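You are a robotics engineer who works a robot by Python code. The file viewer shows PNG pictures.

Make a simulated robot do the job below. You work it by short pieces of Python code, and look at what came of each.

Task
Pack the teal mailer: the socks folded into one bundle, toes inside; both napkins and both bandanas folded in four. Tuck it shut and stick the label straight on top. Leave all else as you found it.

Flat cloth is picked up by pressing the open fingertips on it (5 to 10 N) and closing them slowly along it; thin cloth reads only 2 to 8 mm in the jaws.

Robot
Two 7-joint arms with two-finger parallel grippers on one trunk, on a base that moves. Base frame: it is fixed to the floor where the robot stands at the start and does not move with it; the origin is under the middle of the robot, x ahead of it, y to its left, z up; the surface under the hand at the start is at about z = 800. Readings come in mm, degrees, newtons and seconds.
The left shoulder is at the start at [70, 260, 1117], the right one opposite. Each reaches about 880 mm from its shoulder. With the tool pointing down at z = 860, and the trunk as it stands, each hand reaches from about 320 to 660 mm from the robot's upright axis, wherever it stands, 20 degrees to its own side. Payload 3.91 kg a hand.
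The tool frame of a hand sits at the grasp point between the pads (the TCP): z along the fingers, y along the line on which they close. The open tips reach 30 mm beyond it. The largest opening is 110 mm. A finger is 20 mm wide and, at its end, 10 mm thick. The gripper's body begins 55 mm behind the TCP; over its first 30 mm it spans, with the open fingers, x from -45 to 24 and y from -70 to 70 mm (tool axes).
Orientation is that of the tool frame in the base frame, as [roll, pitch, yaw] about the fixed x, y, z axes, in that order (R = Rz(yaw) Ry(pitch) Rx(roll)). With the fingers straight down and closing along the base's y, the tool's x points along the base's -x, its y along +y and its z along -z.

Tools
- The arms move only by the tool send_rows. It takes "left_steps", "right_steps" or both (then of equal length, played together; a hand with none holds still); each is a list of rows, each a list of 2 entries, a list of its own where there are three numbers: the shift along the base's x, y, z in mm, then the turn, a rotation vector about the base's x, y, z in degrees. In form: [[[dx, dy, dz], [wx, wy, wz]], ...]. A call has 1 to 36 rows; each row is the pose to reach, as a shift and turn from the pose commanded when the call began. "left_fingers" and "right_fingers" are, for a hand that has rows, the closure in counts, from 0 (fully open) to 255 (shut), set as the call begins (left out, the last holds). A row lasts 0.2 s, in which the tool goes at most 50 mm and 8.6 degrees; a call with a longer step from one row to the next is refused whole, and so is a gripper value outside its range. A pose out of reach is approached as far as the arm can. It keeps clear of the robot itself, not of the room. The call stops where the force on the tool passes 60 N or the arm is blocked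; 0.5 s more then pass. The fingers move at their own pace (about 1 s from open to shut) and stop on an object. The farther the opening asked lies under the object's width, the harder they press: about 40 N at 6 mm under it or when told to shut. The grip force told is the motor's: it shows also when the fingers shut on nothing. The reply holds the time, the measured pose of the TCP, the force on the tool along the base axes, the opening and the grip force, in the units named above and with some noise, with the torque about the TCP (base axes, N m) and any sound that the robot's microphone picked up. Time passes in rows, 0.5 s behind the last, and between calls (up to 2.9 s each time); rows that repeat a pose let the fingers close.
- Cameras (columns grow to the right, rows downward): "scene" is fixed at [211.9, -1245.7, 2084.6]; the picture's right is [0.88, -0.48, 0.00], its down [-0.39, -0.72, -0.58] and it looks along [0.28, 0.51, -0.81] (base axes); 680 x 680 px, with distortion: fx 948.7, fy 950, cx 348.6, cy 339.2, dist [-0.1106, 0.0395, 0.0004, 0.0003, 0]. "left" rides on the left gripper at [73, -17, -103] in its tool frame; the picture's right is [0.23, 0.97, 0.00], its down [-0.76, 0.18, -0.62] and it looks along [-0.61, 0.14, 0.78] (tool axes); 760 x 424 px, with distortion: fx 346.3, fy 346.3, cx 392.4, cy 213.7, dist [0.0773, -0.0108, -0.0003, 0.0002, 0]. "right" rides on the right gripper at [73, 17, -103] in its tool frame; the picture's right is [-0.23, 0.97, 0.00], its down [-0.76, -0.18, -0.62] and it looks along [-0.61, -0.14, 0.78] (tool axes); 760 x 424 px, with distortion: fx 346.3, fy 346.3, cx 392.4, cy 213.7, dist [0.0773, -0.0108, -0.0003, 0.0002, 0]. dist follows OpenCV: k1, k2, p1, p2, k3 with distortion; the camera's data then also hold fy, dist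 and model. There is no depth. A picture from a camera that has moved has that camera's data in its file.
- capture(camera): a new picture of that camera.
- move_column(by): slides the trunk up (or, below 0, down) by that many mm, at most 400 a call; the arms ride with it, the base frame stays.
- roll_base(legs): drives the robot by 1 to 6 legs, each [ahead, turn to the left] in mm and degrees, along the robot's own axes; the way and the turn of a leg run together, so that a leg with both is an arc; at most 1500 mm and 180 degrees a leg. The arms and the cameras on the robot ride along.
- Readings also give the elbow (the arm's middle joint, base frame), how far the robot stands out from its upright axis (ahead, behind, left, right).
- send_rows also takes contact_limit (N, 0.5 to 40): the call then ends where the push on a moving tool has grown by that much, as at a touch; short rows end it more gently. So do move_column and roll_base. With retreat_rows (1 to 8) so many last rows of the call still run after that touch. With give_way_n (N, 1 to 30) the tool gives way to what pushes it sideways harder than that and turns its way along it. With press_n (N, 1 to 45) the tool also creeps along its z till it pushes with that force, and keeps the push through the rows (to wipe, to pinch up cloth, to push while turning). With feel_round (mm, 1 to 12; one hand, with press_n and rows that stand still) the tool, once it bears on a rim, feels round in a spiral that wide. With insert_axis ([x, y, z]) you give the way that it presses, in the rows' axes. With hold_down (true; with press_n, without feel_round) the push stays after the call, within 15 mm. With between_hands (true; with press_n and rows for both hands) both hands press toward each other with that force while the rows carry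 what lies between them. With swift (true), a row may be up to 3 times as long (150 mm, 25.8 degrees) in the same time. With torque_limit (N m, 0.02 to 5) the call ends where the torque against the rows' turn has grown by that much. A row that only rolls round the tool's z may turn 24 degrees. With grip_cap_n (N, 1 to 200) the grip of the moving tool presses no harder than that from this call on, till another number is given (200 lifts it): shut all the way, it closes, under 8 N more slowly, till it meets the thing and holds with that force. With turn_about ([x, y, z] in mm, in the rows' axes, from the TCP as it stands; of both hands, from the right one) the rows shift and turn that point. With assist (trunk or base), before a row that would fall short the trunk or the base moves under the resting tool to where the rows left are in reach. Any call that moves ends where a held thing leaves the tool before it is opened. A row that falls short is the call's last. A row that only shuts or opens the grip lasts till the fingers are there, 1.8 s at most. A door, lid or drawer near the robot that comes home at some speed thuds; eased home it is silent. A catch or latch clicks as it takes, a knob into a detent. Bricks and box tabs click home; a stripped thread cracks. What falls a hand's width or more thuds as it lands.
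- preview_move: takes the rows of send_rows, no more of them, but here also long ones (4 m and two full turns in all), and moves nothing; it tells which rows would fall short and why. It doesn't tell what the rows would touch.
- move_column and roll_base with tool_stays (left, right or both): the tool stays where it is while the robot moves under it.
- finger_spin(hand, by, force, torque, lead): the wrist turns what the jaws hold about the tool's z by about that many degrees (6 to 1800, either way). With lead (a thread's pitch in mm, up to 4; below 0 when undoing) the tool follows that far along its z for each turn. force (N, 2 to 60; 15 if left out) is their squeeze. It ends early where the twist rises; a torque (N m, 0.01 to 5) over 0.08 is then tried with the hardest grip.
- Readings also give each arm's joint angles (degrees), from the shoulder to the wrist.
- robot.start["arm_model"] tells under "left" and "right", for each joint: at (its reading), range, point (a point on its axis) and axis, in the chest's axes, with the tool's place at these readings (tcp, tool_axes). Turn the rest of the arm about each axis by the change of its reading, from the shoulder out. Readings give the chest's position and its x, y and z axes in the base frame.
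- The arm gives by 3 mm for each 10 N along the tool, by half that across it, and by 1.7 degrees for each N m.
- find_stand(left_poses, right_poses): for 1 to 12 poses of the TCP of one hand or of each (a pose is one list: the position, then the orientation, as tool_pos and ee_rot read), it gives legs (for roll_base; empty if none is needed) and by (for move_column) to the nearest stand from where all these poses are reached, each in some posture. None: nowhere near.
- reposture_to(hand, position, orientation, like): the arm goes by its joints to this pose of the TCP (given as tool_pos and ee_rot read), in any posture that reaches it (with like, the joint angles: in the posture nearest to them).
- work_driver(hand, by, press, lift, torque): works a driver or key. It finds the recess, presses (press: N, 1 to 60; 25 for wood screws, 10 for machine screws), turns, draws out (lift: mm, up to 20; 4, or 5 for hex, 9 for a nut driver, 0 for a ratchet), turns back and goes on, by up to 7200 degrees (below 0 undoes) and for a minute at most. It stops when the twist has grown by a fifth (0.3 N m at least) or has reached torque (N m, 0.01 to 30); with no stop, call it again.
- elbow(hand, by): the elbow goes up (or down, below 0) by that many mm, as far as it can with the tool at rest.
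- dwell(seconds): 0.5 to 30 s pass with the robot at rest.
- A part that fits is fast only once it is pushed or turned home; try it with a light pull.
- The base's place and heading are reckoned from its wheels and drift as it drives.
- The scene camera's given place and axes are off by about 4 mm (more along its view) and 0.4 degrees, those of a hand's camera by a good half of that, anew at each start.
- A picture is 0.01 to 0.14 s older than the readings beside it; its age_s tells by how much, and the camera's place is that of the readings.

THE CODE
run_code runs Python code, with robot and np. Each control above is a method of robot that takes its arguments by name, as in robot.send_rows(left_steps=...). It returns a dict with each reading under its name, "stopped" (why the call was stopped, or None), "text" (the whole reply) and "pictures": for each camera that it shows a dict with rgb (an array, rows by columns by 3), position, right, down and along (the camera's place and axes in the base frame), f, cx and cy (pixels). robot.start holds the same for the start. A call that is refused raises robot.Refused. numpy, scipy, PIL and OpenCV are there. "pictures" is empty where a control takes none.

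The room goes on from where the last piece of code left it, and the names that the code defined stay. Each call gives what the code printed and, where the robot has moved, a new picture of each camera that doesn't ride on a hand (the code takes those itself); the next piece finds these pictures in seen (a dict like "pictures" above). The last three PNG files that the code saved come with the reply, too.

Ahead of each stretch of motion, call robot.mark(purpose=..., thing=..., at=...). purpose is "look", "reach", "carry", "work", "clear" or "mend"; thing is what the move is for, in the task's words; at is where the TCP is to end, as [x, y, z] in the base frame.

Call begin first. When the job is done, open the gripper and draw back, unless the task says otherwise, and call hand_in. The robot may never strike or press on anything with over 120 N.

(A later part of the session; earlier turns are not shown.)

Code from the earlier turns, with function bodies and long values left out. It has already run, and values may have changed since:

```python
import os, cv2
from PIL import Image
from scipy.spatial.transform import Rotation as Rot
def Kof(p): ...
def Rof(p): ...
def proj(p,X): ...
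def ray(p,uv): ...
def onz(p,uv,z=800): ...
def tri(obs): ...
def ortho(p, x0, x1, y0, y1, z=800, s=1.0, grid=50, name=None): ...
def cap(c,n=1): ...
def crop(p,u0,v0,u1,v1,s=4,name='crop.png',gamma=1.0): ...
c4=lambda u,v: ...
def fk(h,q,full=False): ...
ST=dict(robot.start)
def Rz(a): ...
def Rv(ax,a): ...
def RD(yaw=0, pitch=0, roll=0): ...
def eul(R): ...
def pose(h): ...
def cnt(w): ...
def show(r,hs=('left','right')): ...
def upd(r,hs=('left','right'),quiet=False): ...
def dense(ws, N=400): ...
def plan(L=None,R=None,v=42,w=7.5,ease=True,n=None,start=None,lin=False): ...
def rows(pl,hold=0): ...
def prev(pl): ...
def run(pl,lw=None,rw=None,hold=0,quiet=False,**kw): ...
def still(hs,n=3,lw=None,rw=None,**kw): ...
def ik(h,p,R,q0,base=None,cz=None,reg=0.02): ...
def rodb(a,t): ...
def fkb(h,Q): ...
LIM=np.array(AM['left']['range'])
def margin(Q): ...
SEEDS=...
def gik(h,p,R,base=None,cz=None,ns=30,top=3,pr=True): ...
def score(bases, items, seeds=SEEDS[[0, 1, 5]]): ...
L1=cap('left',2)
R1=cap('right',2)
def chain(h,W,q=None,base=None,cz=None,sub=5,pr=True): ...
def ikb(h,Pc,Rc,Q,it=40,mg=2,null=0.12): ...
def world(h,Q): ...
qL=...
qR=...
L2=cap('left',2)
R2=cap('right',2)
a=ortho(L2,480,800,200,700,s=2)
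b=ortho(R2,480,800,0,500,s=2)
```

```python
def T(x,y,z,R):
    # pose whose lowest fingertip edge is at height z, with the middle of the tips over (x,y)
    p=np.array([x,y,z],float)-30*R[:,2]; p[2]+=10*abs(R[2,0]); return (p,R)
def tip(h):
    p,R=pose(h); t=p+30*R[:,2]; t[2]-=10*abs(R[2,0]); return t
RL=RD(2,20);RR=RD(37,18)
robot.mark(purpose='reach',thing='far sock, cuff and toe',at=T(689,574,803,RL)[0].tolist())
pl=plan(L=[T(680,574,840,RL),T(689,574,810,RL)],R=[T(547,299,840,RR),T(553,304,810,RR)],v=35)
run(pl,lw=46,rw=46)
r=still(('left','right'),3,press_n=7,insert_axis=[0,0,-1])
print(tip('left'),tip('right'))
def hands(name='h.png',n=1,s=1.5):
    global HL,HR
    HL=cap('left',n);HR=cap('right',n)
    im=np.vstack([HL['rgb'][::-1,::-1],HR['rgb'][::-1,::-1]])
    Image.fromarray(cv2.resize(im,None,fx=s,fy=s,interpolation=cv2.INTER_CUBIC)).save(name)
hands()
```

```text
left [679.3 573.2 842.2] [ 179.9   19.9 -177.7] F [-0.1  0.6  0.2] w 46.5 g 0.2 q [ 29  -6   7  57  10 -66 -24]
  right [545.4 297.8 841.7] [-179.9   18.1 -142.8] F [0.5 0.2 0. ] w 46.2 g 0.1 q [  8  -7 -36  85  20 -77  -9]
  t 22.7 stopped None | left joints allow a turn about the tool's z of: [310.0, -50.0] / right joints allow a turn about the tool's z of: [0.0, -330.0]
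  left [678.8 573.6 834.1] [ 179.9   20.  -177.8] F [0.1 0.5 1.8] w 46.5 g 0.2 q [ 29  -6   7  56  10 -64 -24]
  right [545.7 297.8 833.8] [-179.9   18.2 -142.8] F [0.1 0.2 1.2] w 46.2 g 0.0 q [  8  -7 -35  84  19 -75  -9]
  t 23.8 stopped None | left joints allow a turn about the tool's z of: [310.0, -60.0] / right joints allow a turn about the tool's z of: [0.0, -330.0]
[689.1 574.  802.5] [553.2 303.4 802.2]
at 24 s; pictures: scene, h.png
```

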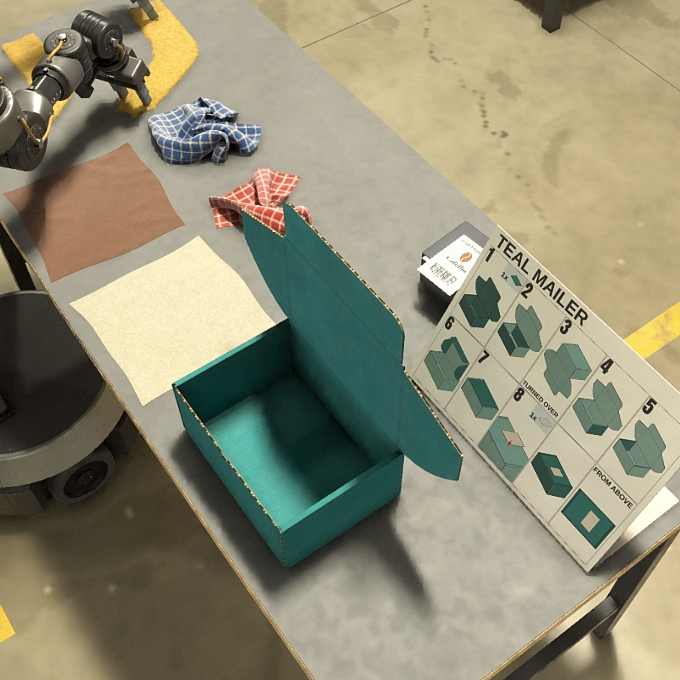

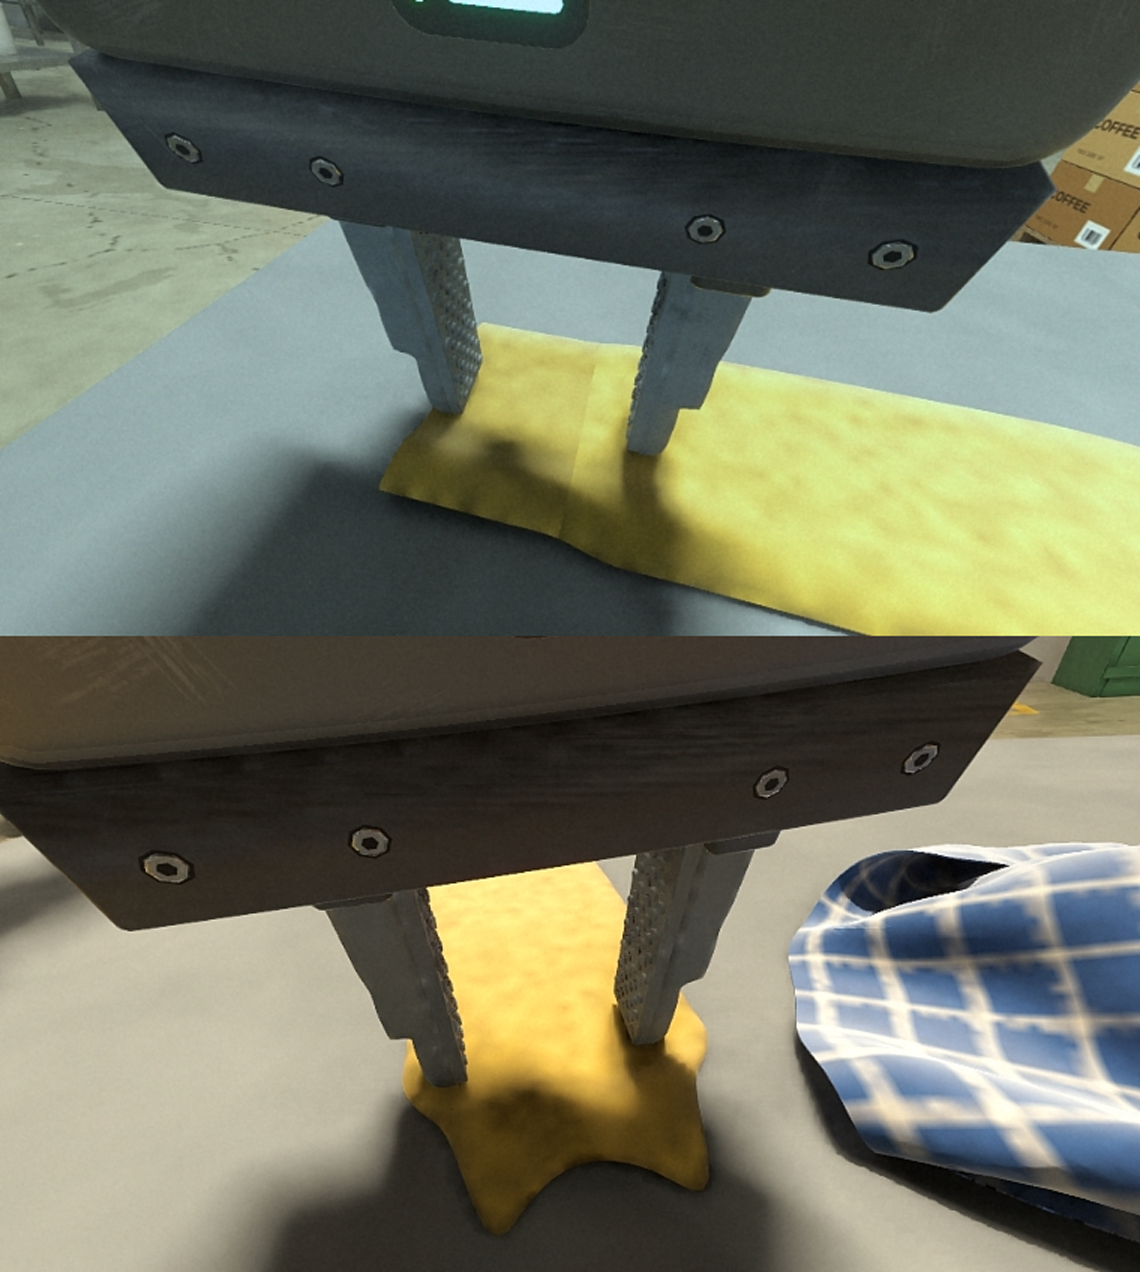

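```python
r=still(('left','right'),5,press_n=7,insert_axis=[0,0,-1])
print(tip('left'),tip('right'))
if min(r['left_contact_force'][2],r['right_contact_force'][2])>4:
    r=still(('left','right'),6,lw=0,rw=0,press_n=7,insert_axis=[0,0,-1],grip_cap_n=25)
    print(tip('left'),tip('right'))
hands()
```

```text
left [678.9 573.5 833.5] [ 179.8   20.1 -177.8] F [0.  0.9 7.8] w 46.5 g 0.1 q [ 29  -6   7  55  10 -64 -24]
  right [545.5 297.7 833.2] [-179.8   18.4 -142.8] F [1.1 0.4 6.5] w 46.2 g 0.0 q [  8  -7 -35  83  19 -75  -9]
  t 24.9 stopped None | left joints allow a turn about the tool's z of: [310.0, -60.0] / right joints allow a turn about the tool's z of: [0.0, -330.0]
[689.2 574.  801.9] [553.1 303.3 801.6]
  left [679.1 573.5 833.6] [ 179.9   20.3 -178. ] F [-0.7  0.7  7.8] w 4.0 g 24.6 q [ 29  -6   8  55   9 -64 -24]
  right [544.7 298.3 833.2] [-179.6   18.4 -142.8] F [ 0.8 -0.8  6.5] w 3.3 g 24.2 q [  8  -7 -36  83  19 -75  -9]
  t 27.9 stopped None | left joints allow a turn about the tool's z of: [310.0, -60.0] / right joints allow a turn about the tool's z of: [0.0, -330.0]
[689.5 573.9 802. ] [552.4 303.9 801.6]
at 28 s; pictures: scene, h.png
```

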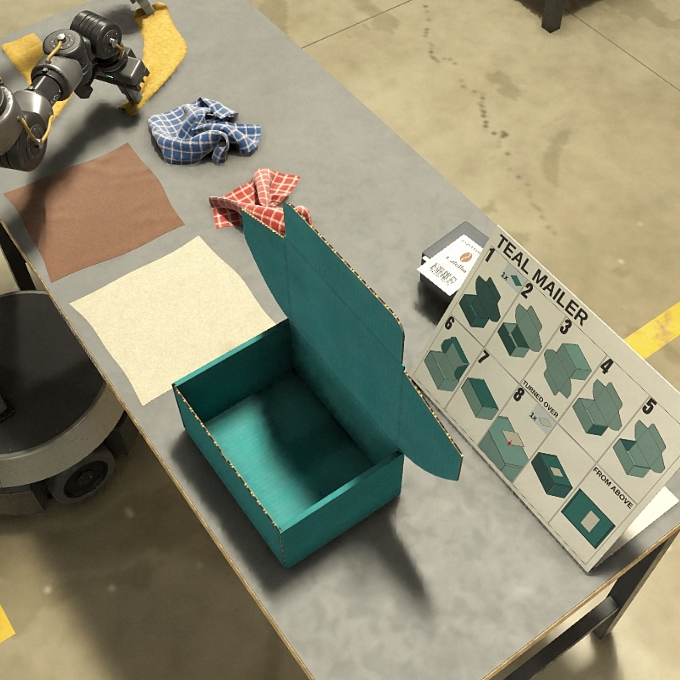

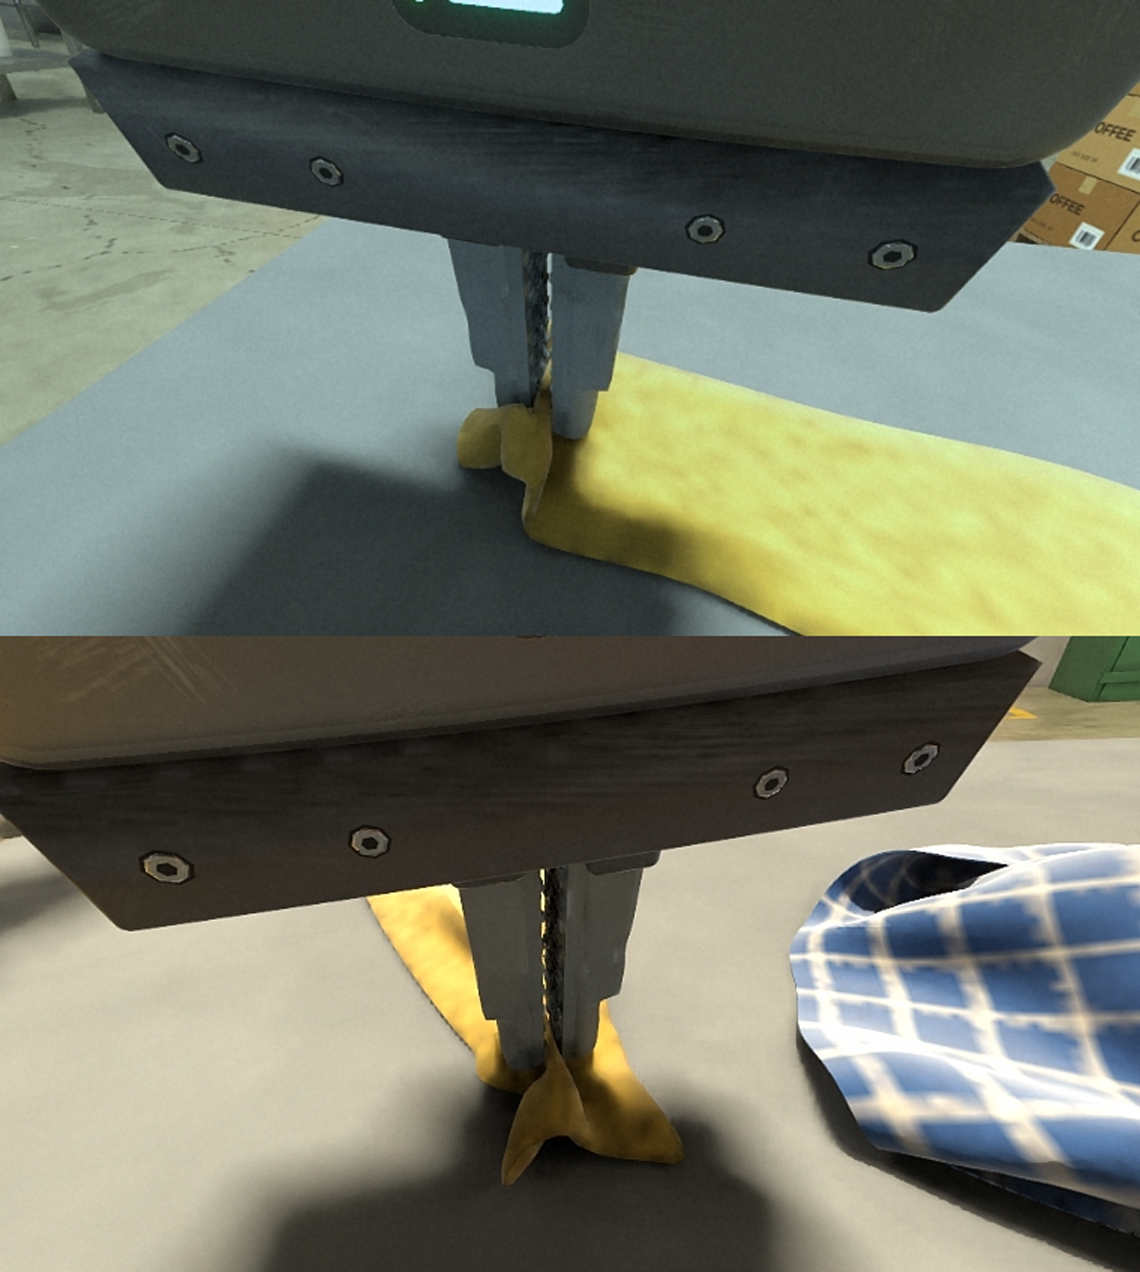

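```python
RL2=RD(8,20);RR2=RD(43,20)
gl=np.array([399,588.]);gr=np.array([294,313.]); nn=np.array([.936,-.352])
robot.mark(purpose='carry',thing='far sock onto the near sock',at=T(*gl,808,RL2)[0].tolist())
pl=plan(L=[T(680,566,860,RL),T(610,560,935,RD(5,20)),T(*(gl+100*nn),925,RL2)],R=[T(550,303,860,RR),T(490,292,935,RD(40,20)),T(*(gr+100*nn),925,RR2)],v=28)
prev(pl)
run(pl)
hands(); S=cap('scene',3); crop(S,0,0,260,220,s=5,name='c.png');
```

```text
preview: every row is in reach
  left [482.7 551.8 953.1] [ 180.    19.3 -172.2] F [-0.1  0.2  0. ] w 4.0 g 24.4 q [  1   6 -10 118  20 -99 -12]
  right [380.6 270.2 953.3] [ 179.9   19.4 -137.2] F [0.5 0.5 0.4] w 3.3 g 24.7 q [  14   14  -75  124   18 -101   29]
  t 30.8 stopped None | left joints allow a turn about the tool's z of: [170.0, -200.0] / right joints allow a turn about the tool's z of: [150.0, -210.0]
at 32 s; pictures: scene, h.png, c.png
```

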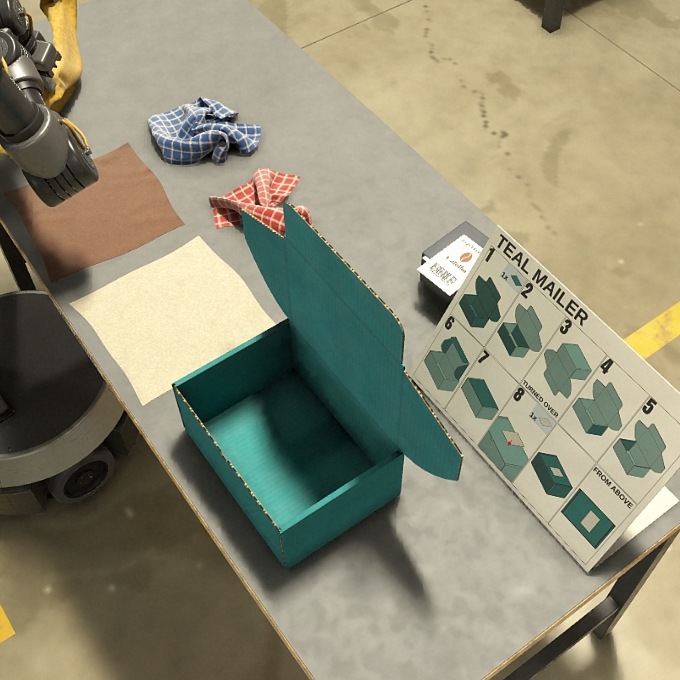

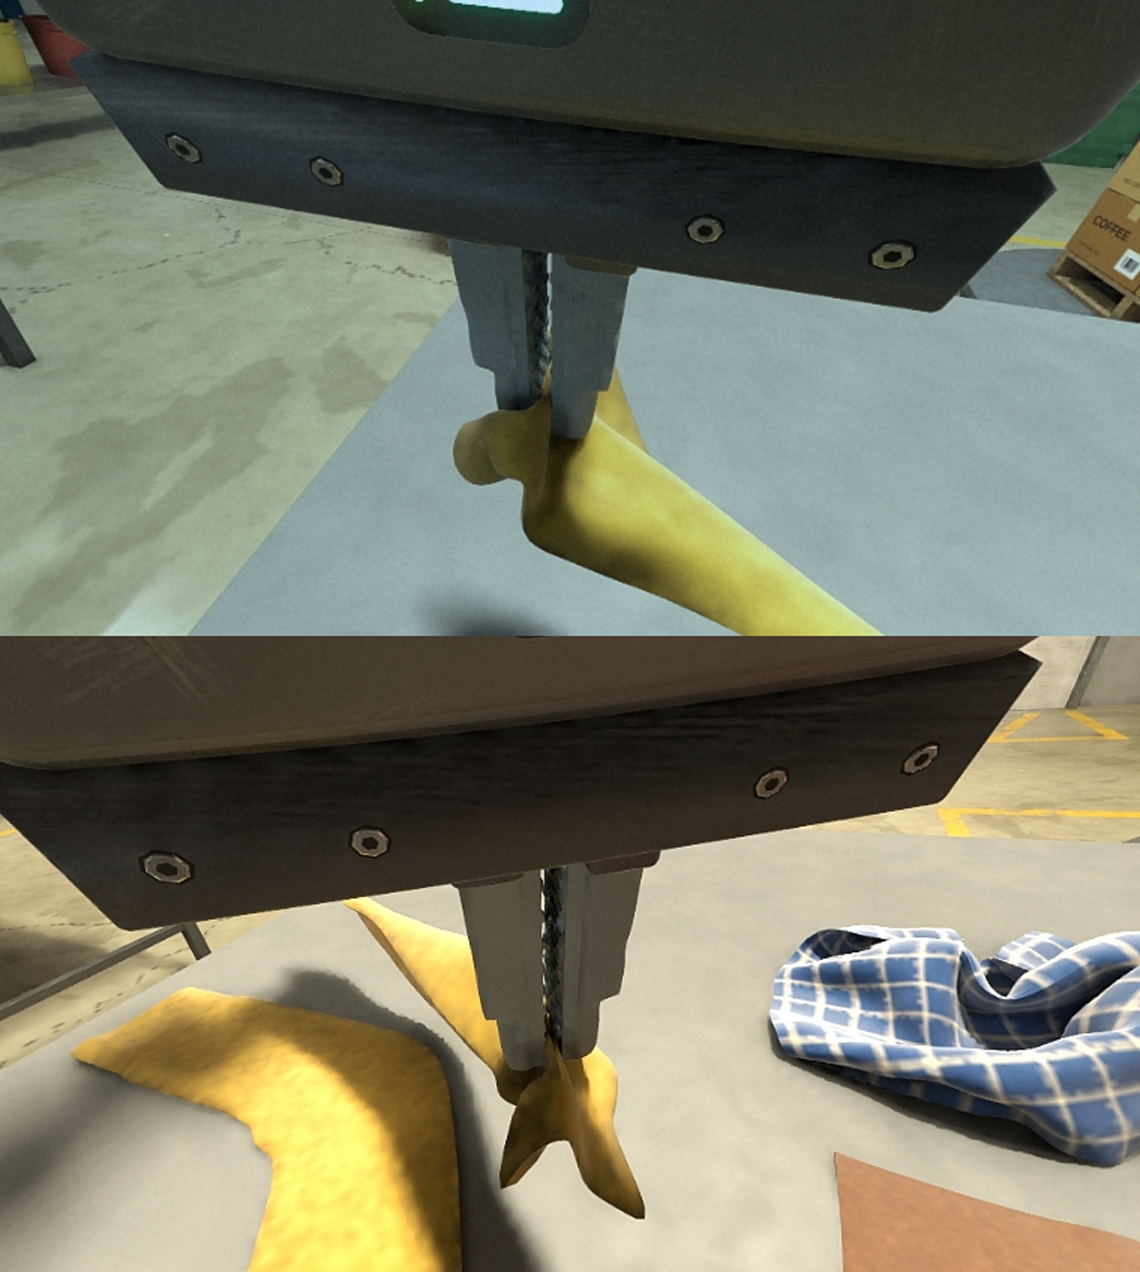

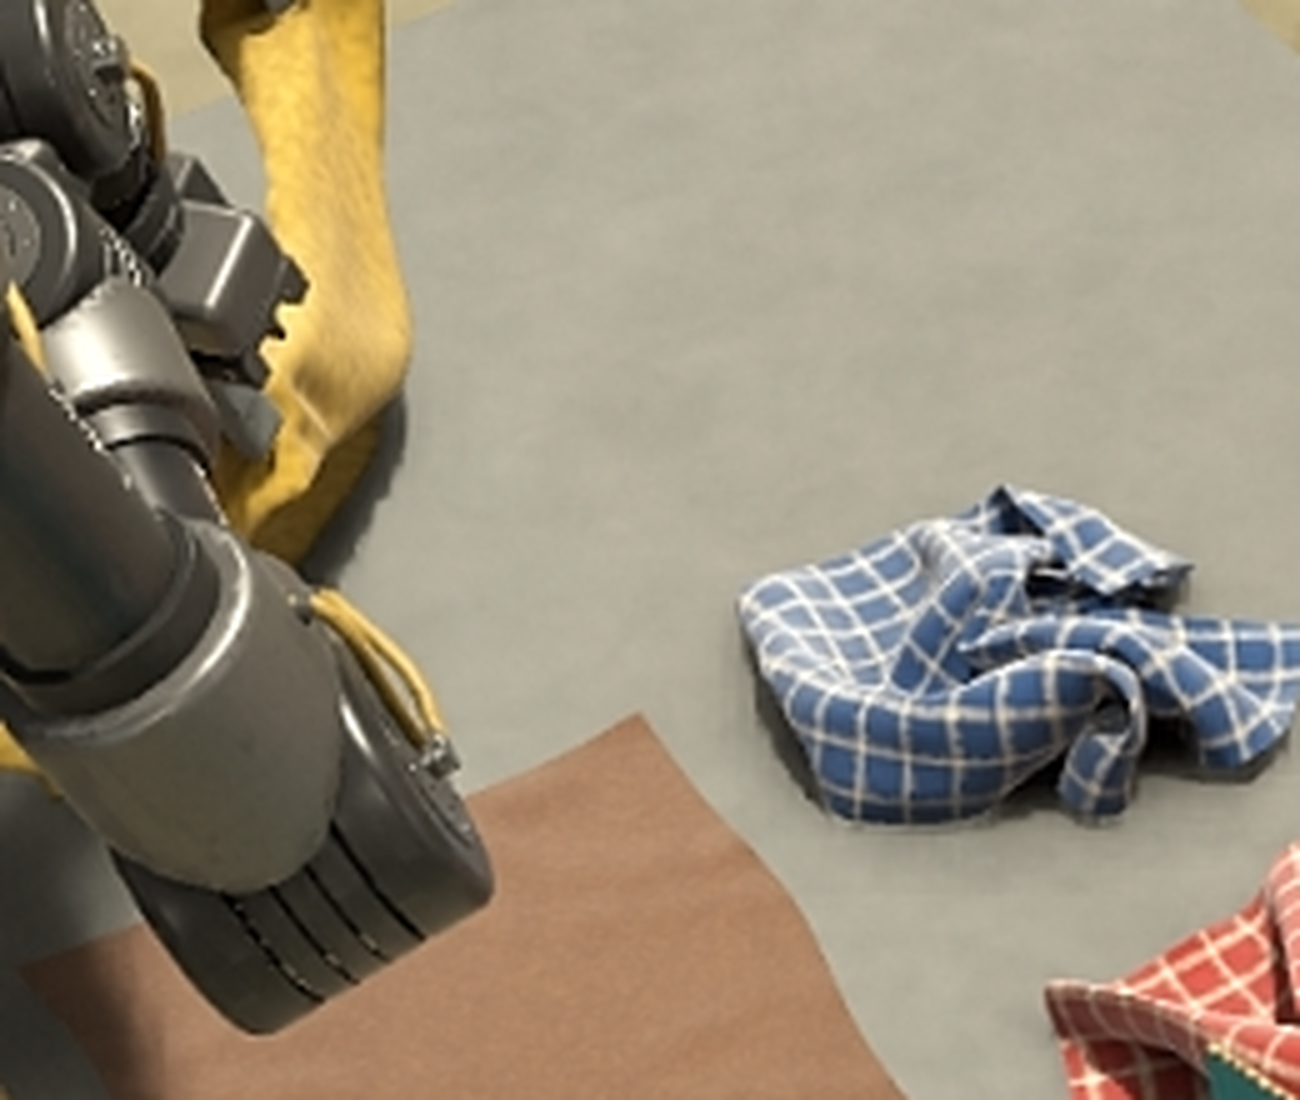

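```python
print(onz(S,[[82,68]],820),onz(S,[[82,68]],850))
pl=plan(L=[T(*(gl+72*nn),878,RL2),T(*(gl+25*nn),830,RL2),T(*gl,807,RL2)],R=[T(*(gr+72*nn),878,RR2),T(*(gr+25*nn),830,RR2),T(*gr,807,RR2)],v=20)
run(pl)
hands('h0.png')
robot.mark(purpose='clear',thing='sock',at=T(*gl,860,RL2)[0].tolist())
still(('left','right'),2,lw=50,rw=50)
hands(); S=cap('scene',3); crop(S,0,0,260,220,s=5,name='c.png');
```

```text
[[483.3 431.9 820. ]] [[476.8 392.1 850. ]]
  left [388.5 585.4 838.9] [-180.    20.3 -171.9] F [0.1 0.4 0.6] w 4.0 g 24.0 q [-13 -10  25 111 -30 -76  -1]
  right [286.9 305.8 839. ] [ 179.7   20.2 -136.9] F [0.8 0.3 0.7] w 3.3 g 24.9 q [  20    9 -102  104   17  -84   55]
  t 34.7 stopped None | left joints allow a turn about the tool's z of: [270.0, 0.0] / right joints allow a turn about the tool's z of: [210.0, -310.0]
  left [387.7 586.1 838.7] [-180.    20.3 -172. ] F [0.  0.7 0.3] w 50.2 g 0.1 q [-13 -10  25 111 -30 -75  -1]
  right [286.7 306.1 838.7] [ 179.7   20.2 -136.9] F [0.7 0.1 0.2] w 49.8 g 0.1 q [  20    9 -102  104   17  -84   55]
  t 35.6 stopped None | left joints allow a turn about the tool's z of: [270.0, 0.0] / right joints allow a turn about the tool's z of: [210.0, -310.0]
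at 36 s; pictures: scene, h0.png, h.png, c.png
```

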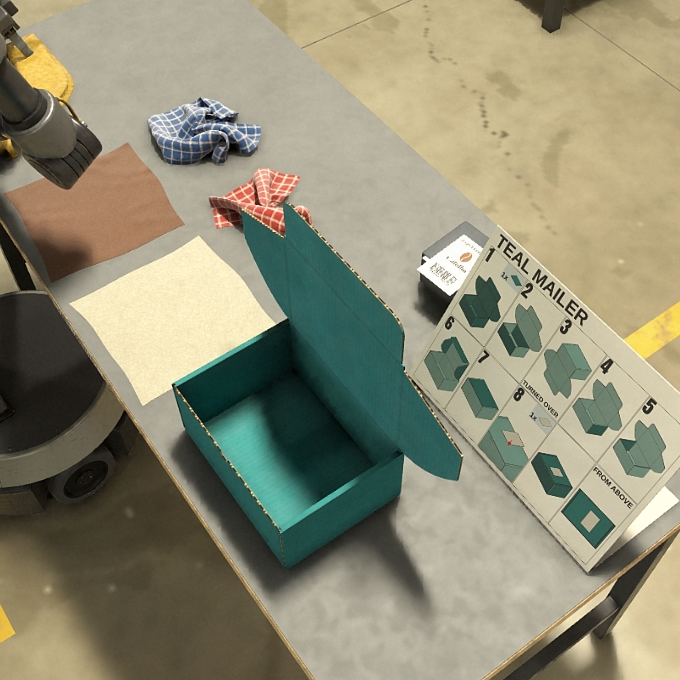

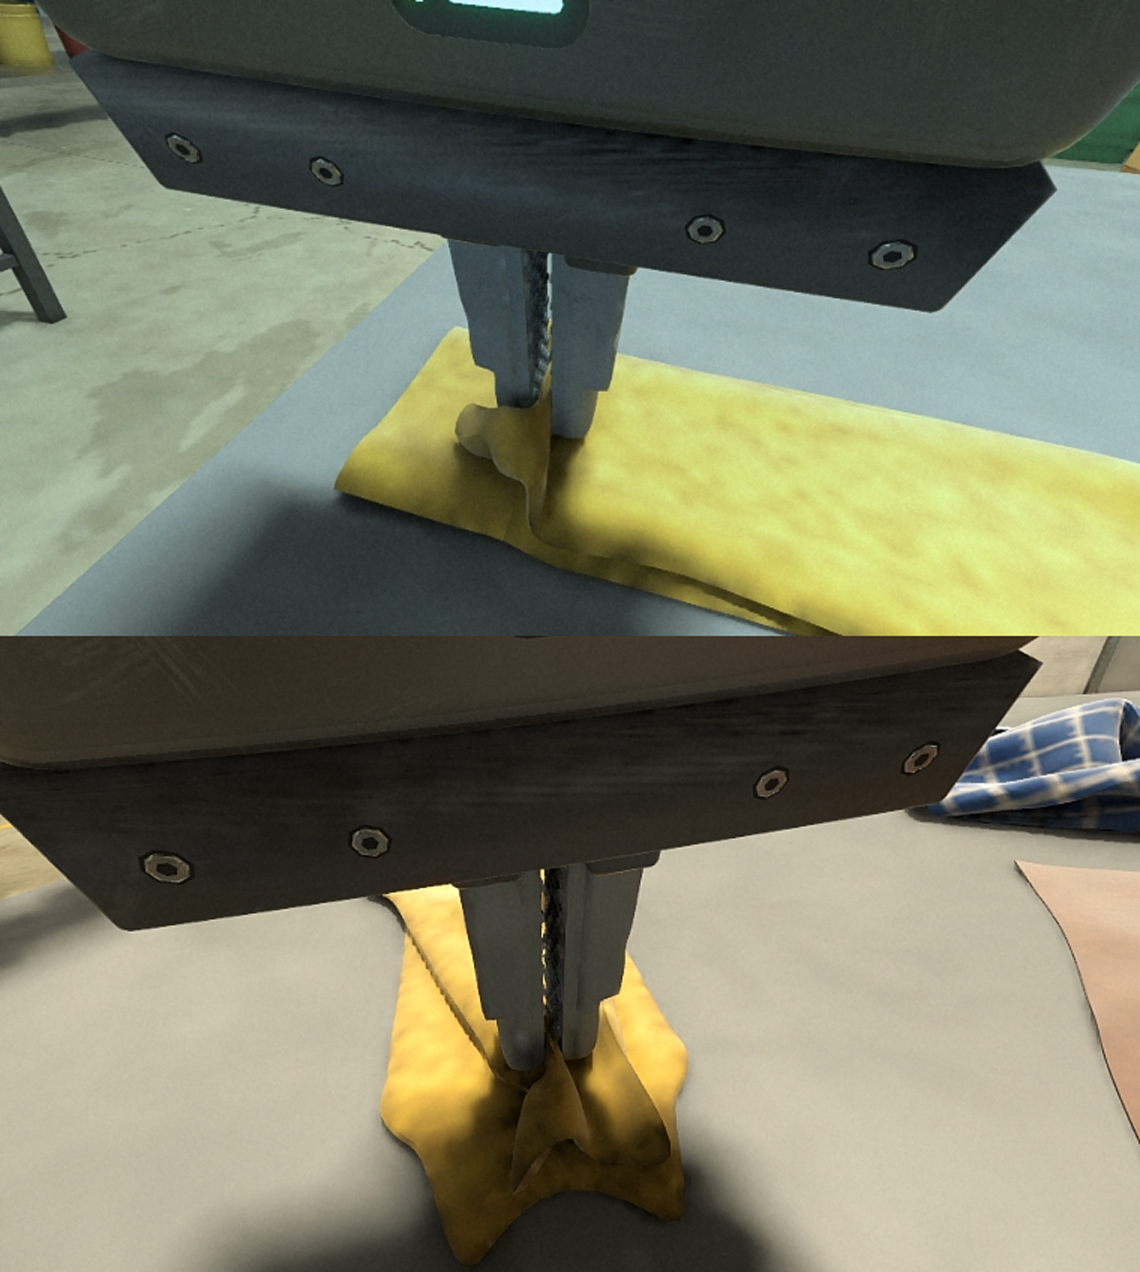

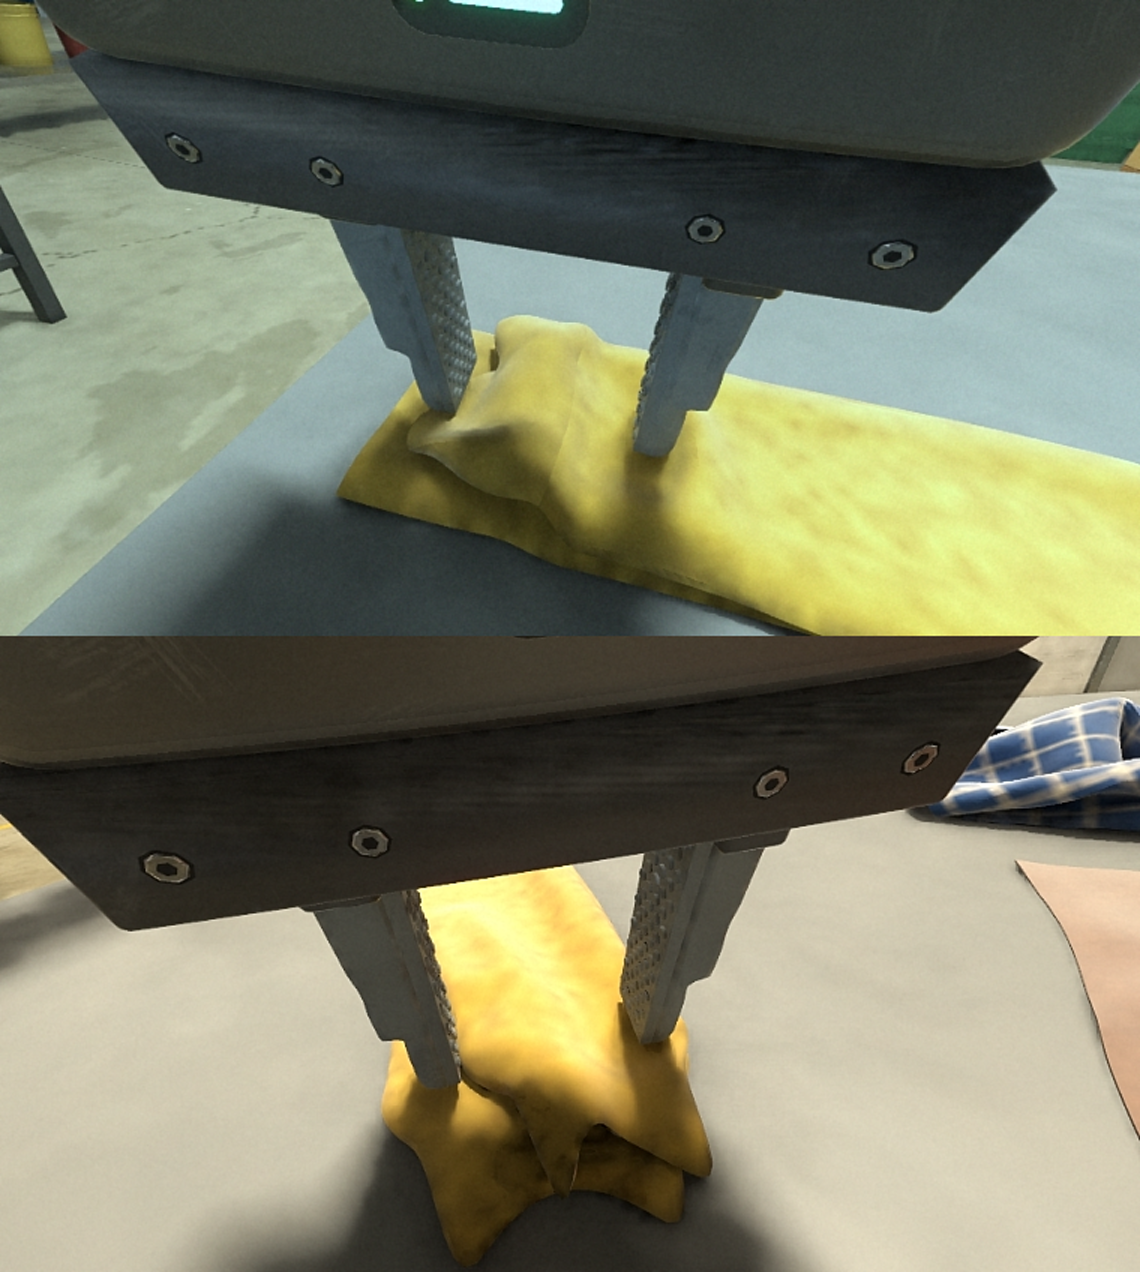

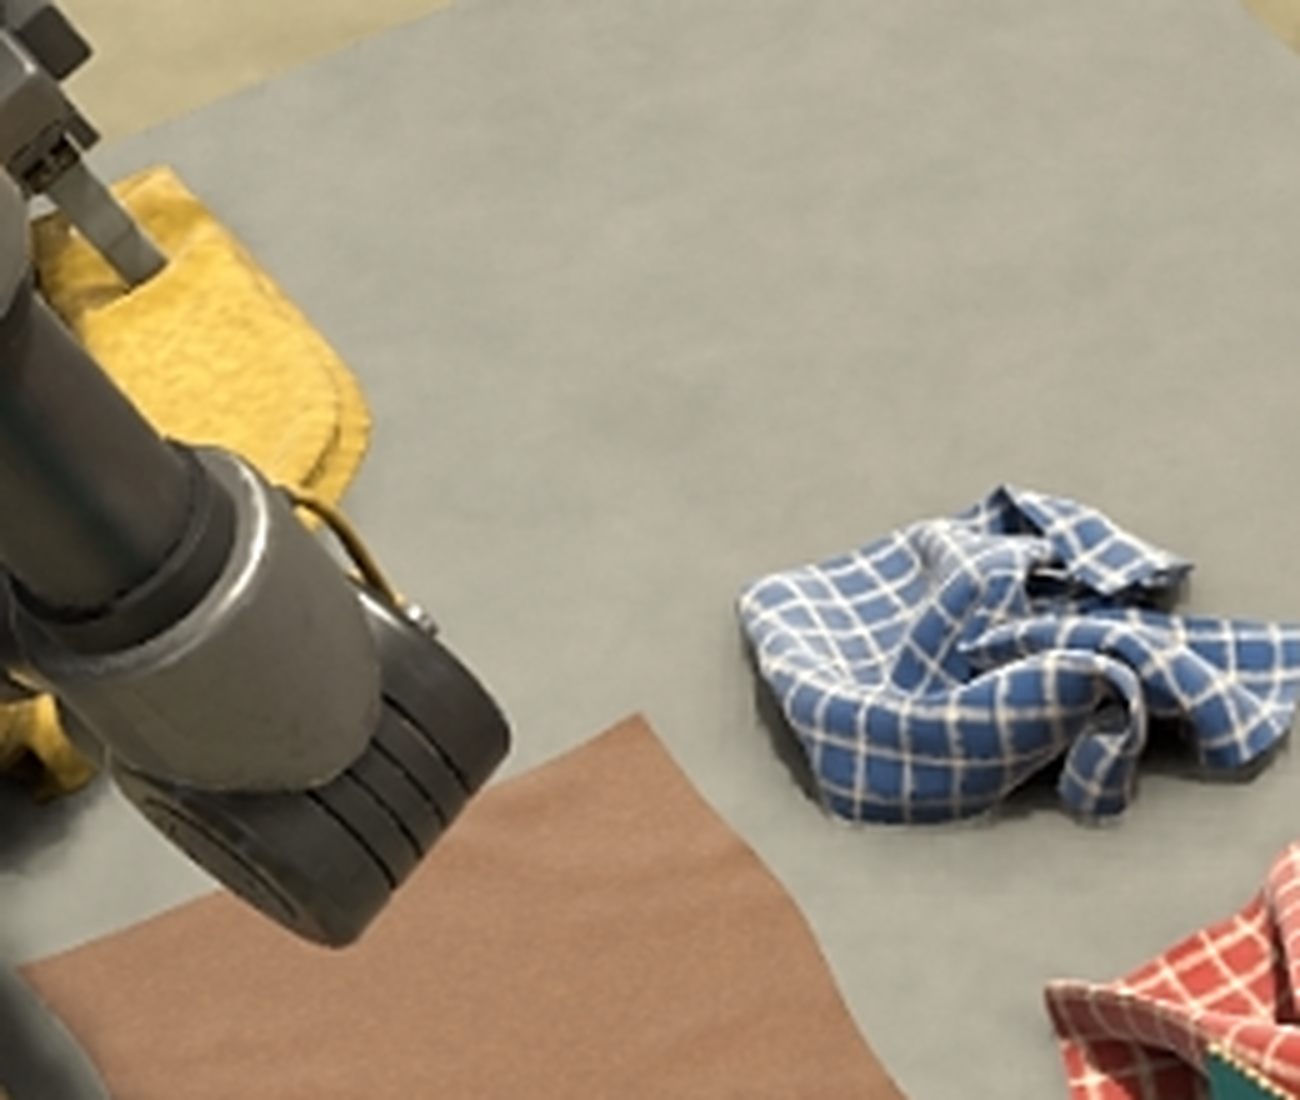

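```python
a=ortho(HR,220,420,200,420,z=805,s=4,grid=20); b=ortho(HL,320,520,460,680,z=805,s=4,grid=20)
Image.fromarray(np.hstack([b,a])).save('ol.png')
chain('left',[pose('left'),T(380,560,870,RD(0,20)),T(300,330,860,RD(-45,18)),T(294,310,805,RD(-47,15)),T(372,390,880,RD(-30,15,-10)),T(395,470,825,RD(-16,15,-35)),T(400,520,870,RD(-10,18,-25)),T(397,595,805,RD(6,20)),T(400,510,880,RD(3,20,10)),T(395,425,835,RD(-5,20,35))]);
chain('right',[pose('right'),T(300,280,860,RD(45,20)),T(340,130,930,RD(75,22)),T(400,440,805,RD(85,20))]);
```

```text
left [388. 586. 839.] q [-14  -1  20 110 -44 -73  22] err 0.0 m 22 elbow [  48.  470. 1017.]
left [370. 560. 902.] q [ 26  55 -67 124 -54 -58 115] err 0.0 m 10 elbow [ 164.  789. 1179.]
left [293. 337. 892.] q [  54   15 -119  127  -63  -65  135] err 0.0 m 15 elbow [ 381.  607. 1160.]
left [289. 316. 837.] q [  37   20 -103  115  -55  -65  103] err 0.0 m 20 elbow [ 296.  624. 1094.]
left [368. 398. 911.] q [  58   33 -107  124  -51  -42  120] err 0.0 m 20 elbow [ 346.  714. 1210.]
left [394. 488. 851.] q [ 43  49 -91  98 -36   0  90] err 0.0 m 24 elbow [ 236.  779. 1195.]
left [394. 534. 899.] q [ 43  59 -86 112 -36 -15  96] err 0.0 m 32 elbow [ 195.  813. 1230.]
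left [387. 594. 837.] q [ 30  55 -82 110 -28 -51 102] err 0.0 m 31 elbow [ 172.  791. 1184.]
left [390. 504. 911.] q [  54   35 -100  122  -82  -63  170] err 18.4 m 2 elbow [ 325.  720. 1192.]
left [385. 409. 862.] q [  48   13 -109   98  -82  -69  170] err 84.5 m 2 elbow [ 364.  590. 1133.]
right [287. 306. 839.] q [  20    9 -102  104   13  -84   58] err 0.0 m 31 elbow [ 342.  -31. 1034.]
right [293. 273. 892.] q [ 18  14 -92 118  -5 -93  65] err 0.0 m 22 elbow [ 339.  -68. 1035.]
right [337. 119. 962.] q [ -35  -21   -4  142   10 -100  -83] err 4.2 m 2 elbow [  16.   69. 1085.]
right [399. 430. 837.] q [  5 -15 -45  78  -8 -74 -20] err 0.0 m 8 elbow [ 242.   95. 1034.]
at 36 s; pictures: ol.png
```

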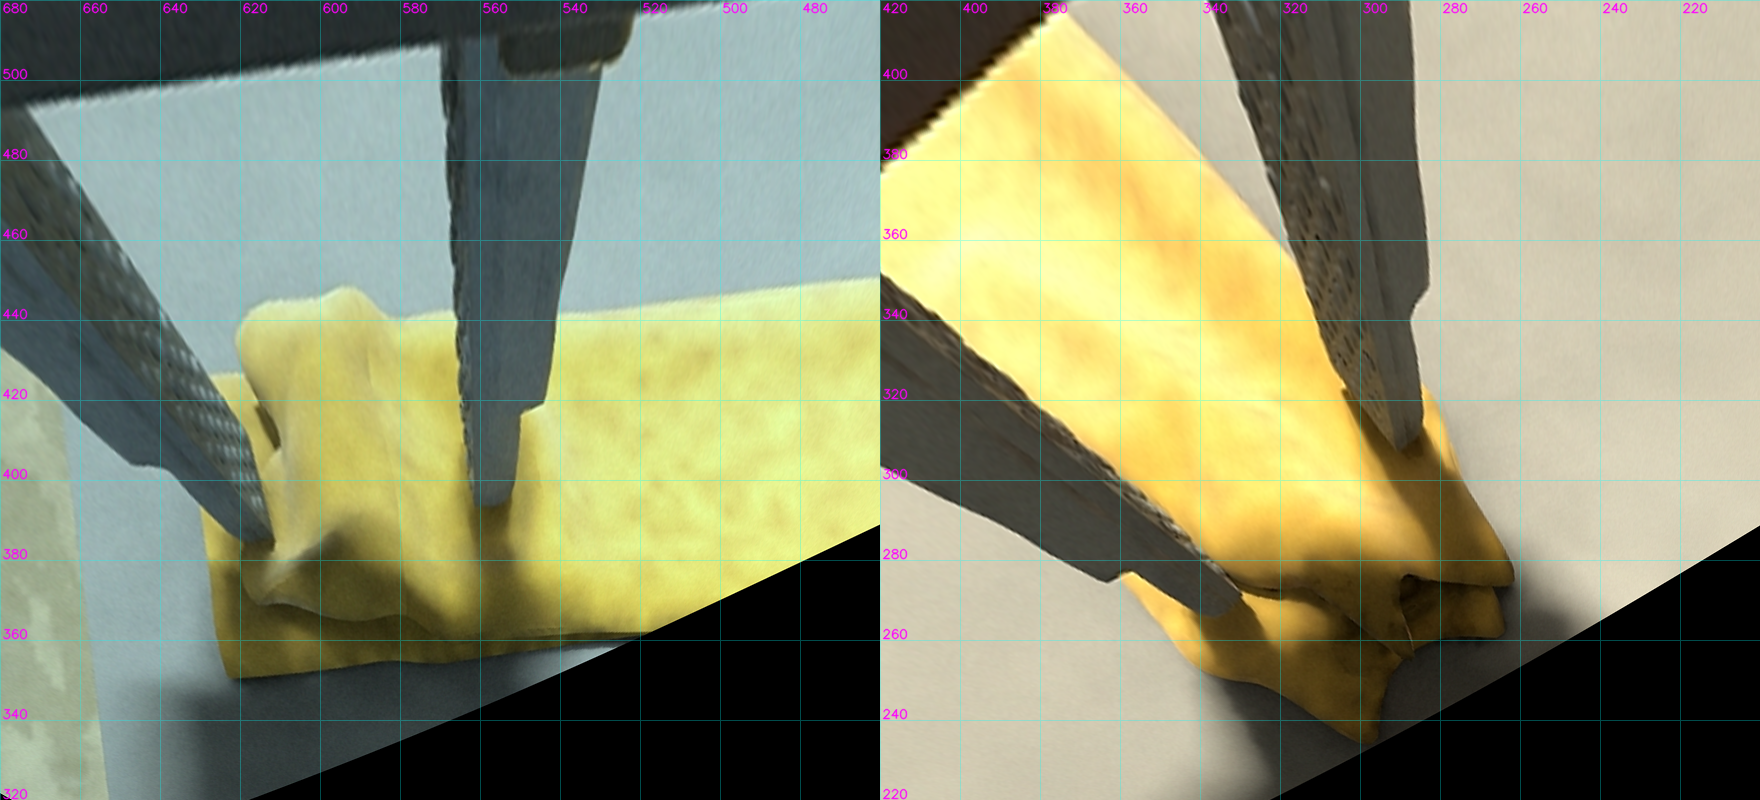

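```python
def press(hs,f=7,n=5,**kw):
    r=still(hs,n,press_n=f,insert_axis=[0,0,-1],**kw); print('   tips',[tip(h) for h in hs]); return r
def show(r,hs=('left','right')):
    for h in hs:
        print(' ',h,np.array(r[h+'_tool_pos']),np.array(r[h+'_ee_rot']),'F',np.array(r[h+'_contact_force']),'w',r[h+'_gripper_width'],'g',r[h+'_grip_force'],'q',np.round(r[h+'_joint angles']).astype(int))
    ex=[l for l in r['text'].split('\n') if not l.startswith(('left_','right_','clock','trunk travel','robot x','stands out','chest ','left joints allow','right joints allow'))]
    print('  t',r['clock'],'stopped',r['stopped'],'|',' / '.join(ex))
RT=RD(-47,15)
robot.mark(purpose='reach',thing='toes of both socks',at=T(293,316,805,RT)[0].tolist())
pl=plan(L=[T(396,584,850,RD(6,20)),T(350,480,875,RD(-20,18)),T(297,325,845,RD(-45,16)),T(293,316,812,RT)],
        R=[T(298,305,850,RD(43,20)),T(360,210,900,RD(52,22)),T(415,150,920,RD(60,22)),T(420,145,920,RD(60,22))],v=40)
prev(pl); run(pl)
hands()
```

```text
preview: every row is in reach
  left [288.7 321.3 843.6] [179.9  15.  133.2] F [0.2 0.3 0.7] w 50.2 g 0.1 q [  45   16 -114  116  -54  -63  114]
  right [414.2 135.3 951.4] [ 180.    21.8 -120.2] F [0.3 0.7 0. ] w 49.8 g 0.1 q [  0  25 -60 135  68 -97 -50]
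  t 41.1 stopped None |
at 41 s; pictures: scene, h.png
```

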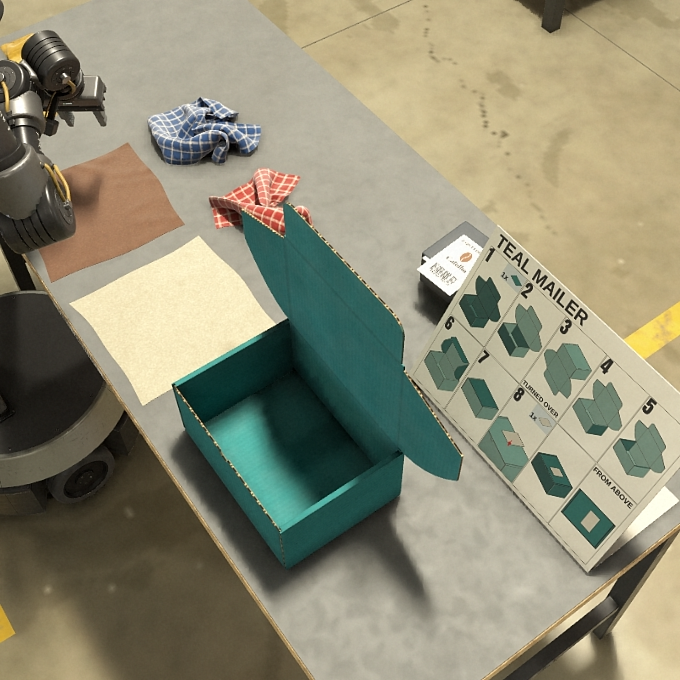

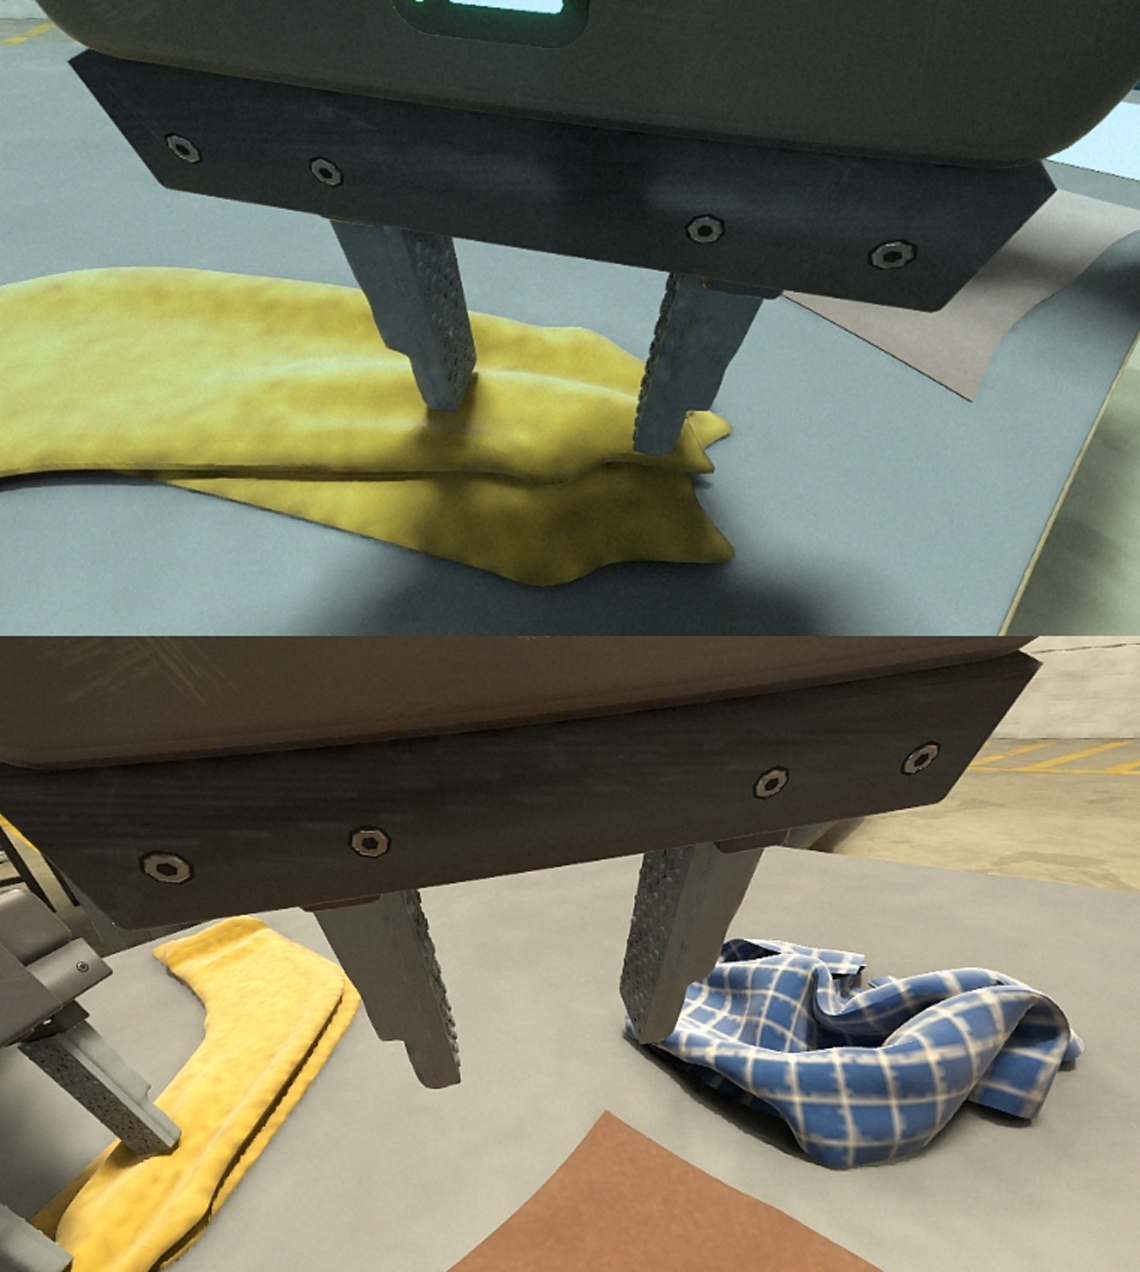

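```python
def pinch(shifts,f=8,n=5,cap_=25,w=0):
    # shifts: {hand: vector}; the hand travels by it while the fingers close
    a={}
    for h,s in shifts.items():
        s=np.array(list(s)+[0]*(3-len(s)),float); m=max(1,n-1)
        a[h+'_steps']=[[np.round(s*min(1,(i+1)/m),2).tolist(),[0,0,0]] for i in range(n)]; a[h+'_fingers']=cnt(w)
    r=upd(robot.send_rows(**a,press_n=f,insert_axis=[0,0,-1],grip_cap_n=cap_),tuple(shifts)); print('   tips',[tip(h) for h in shifts]); return r
r=press(('left',),9,7)
if r['left_contact_force'][2]>5: pinch({'left':RT[:,1]*18},9,5)
hands()
```

```text
left [288.7 321.2 834.9] [179.8  15.2 133.2] F [ 1.5 -0.1  8.3] w 50.2 g 0.0 q [  45   17 -115  115  -48  -63  109]
  t 42.6 stopped None | 
   tips [array([294.2, 315.5, 803.3])]
  left [302.  334.2 834.9] [179.9  15.2 133.3] F [ 0.5  0.6 10.8] w 6.3 g 26.8 q [  46   20 -115  115  -46  -61  105]
  t 44.7 stopped None | 
   tips [array([307.4, 328.5, 803.3])]
at 45 s; pictures: scene, h.png
```

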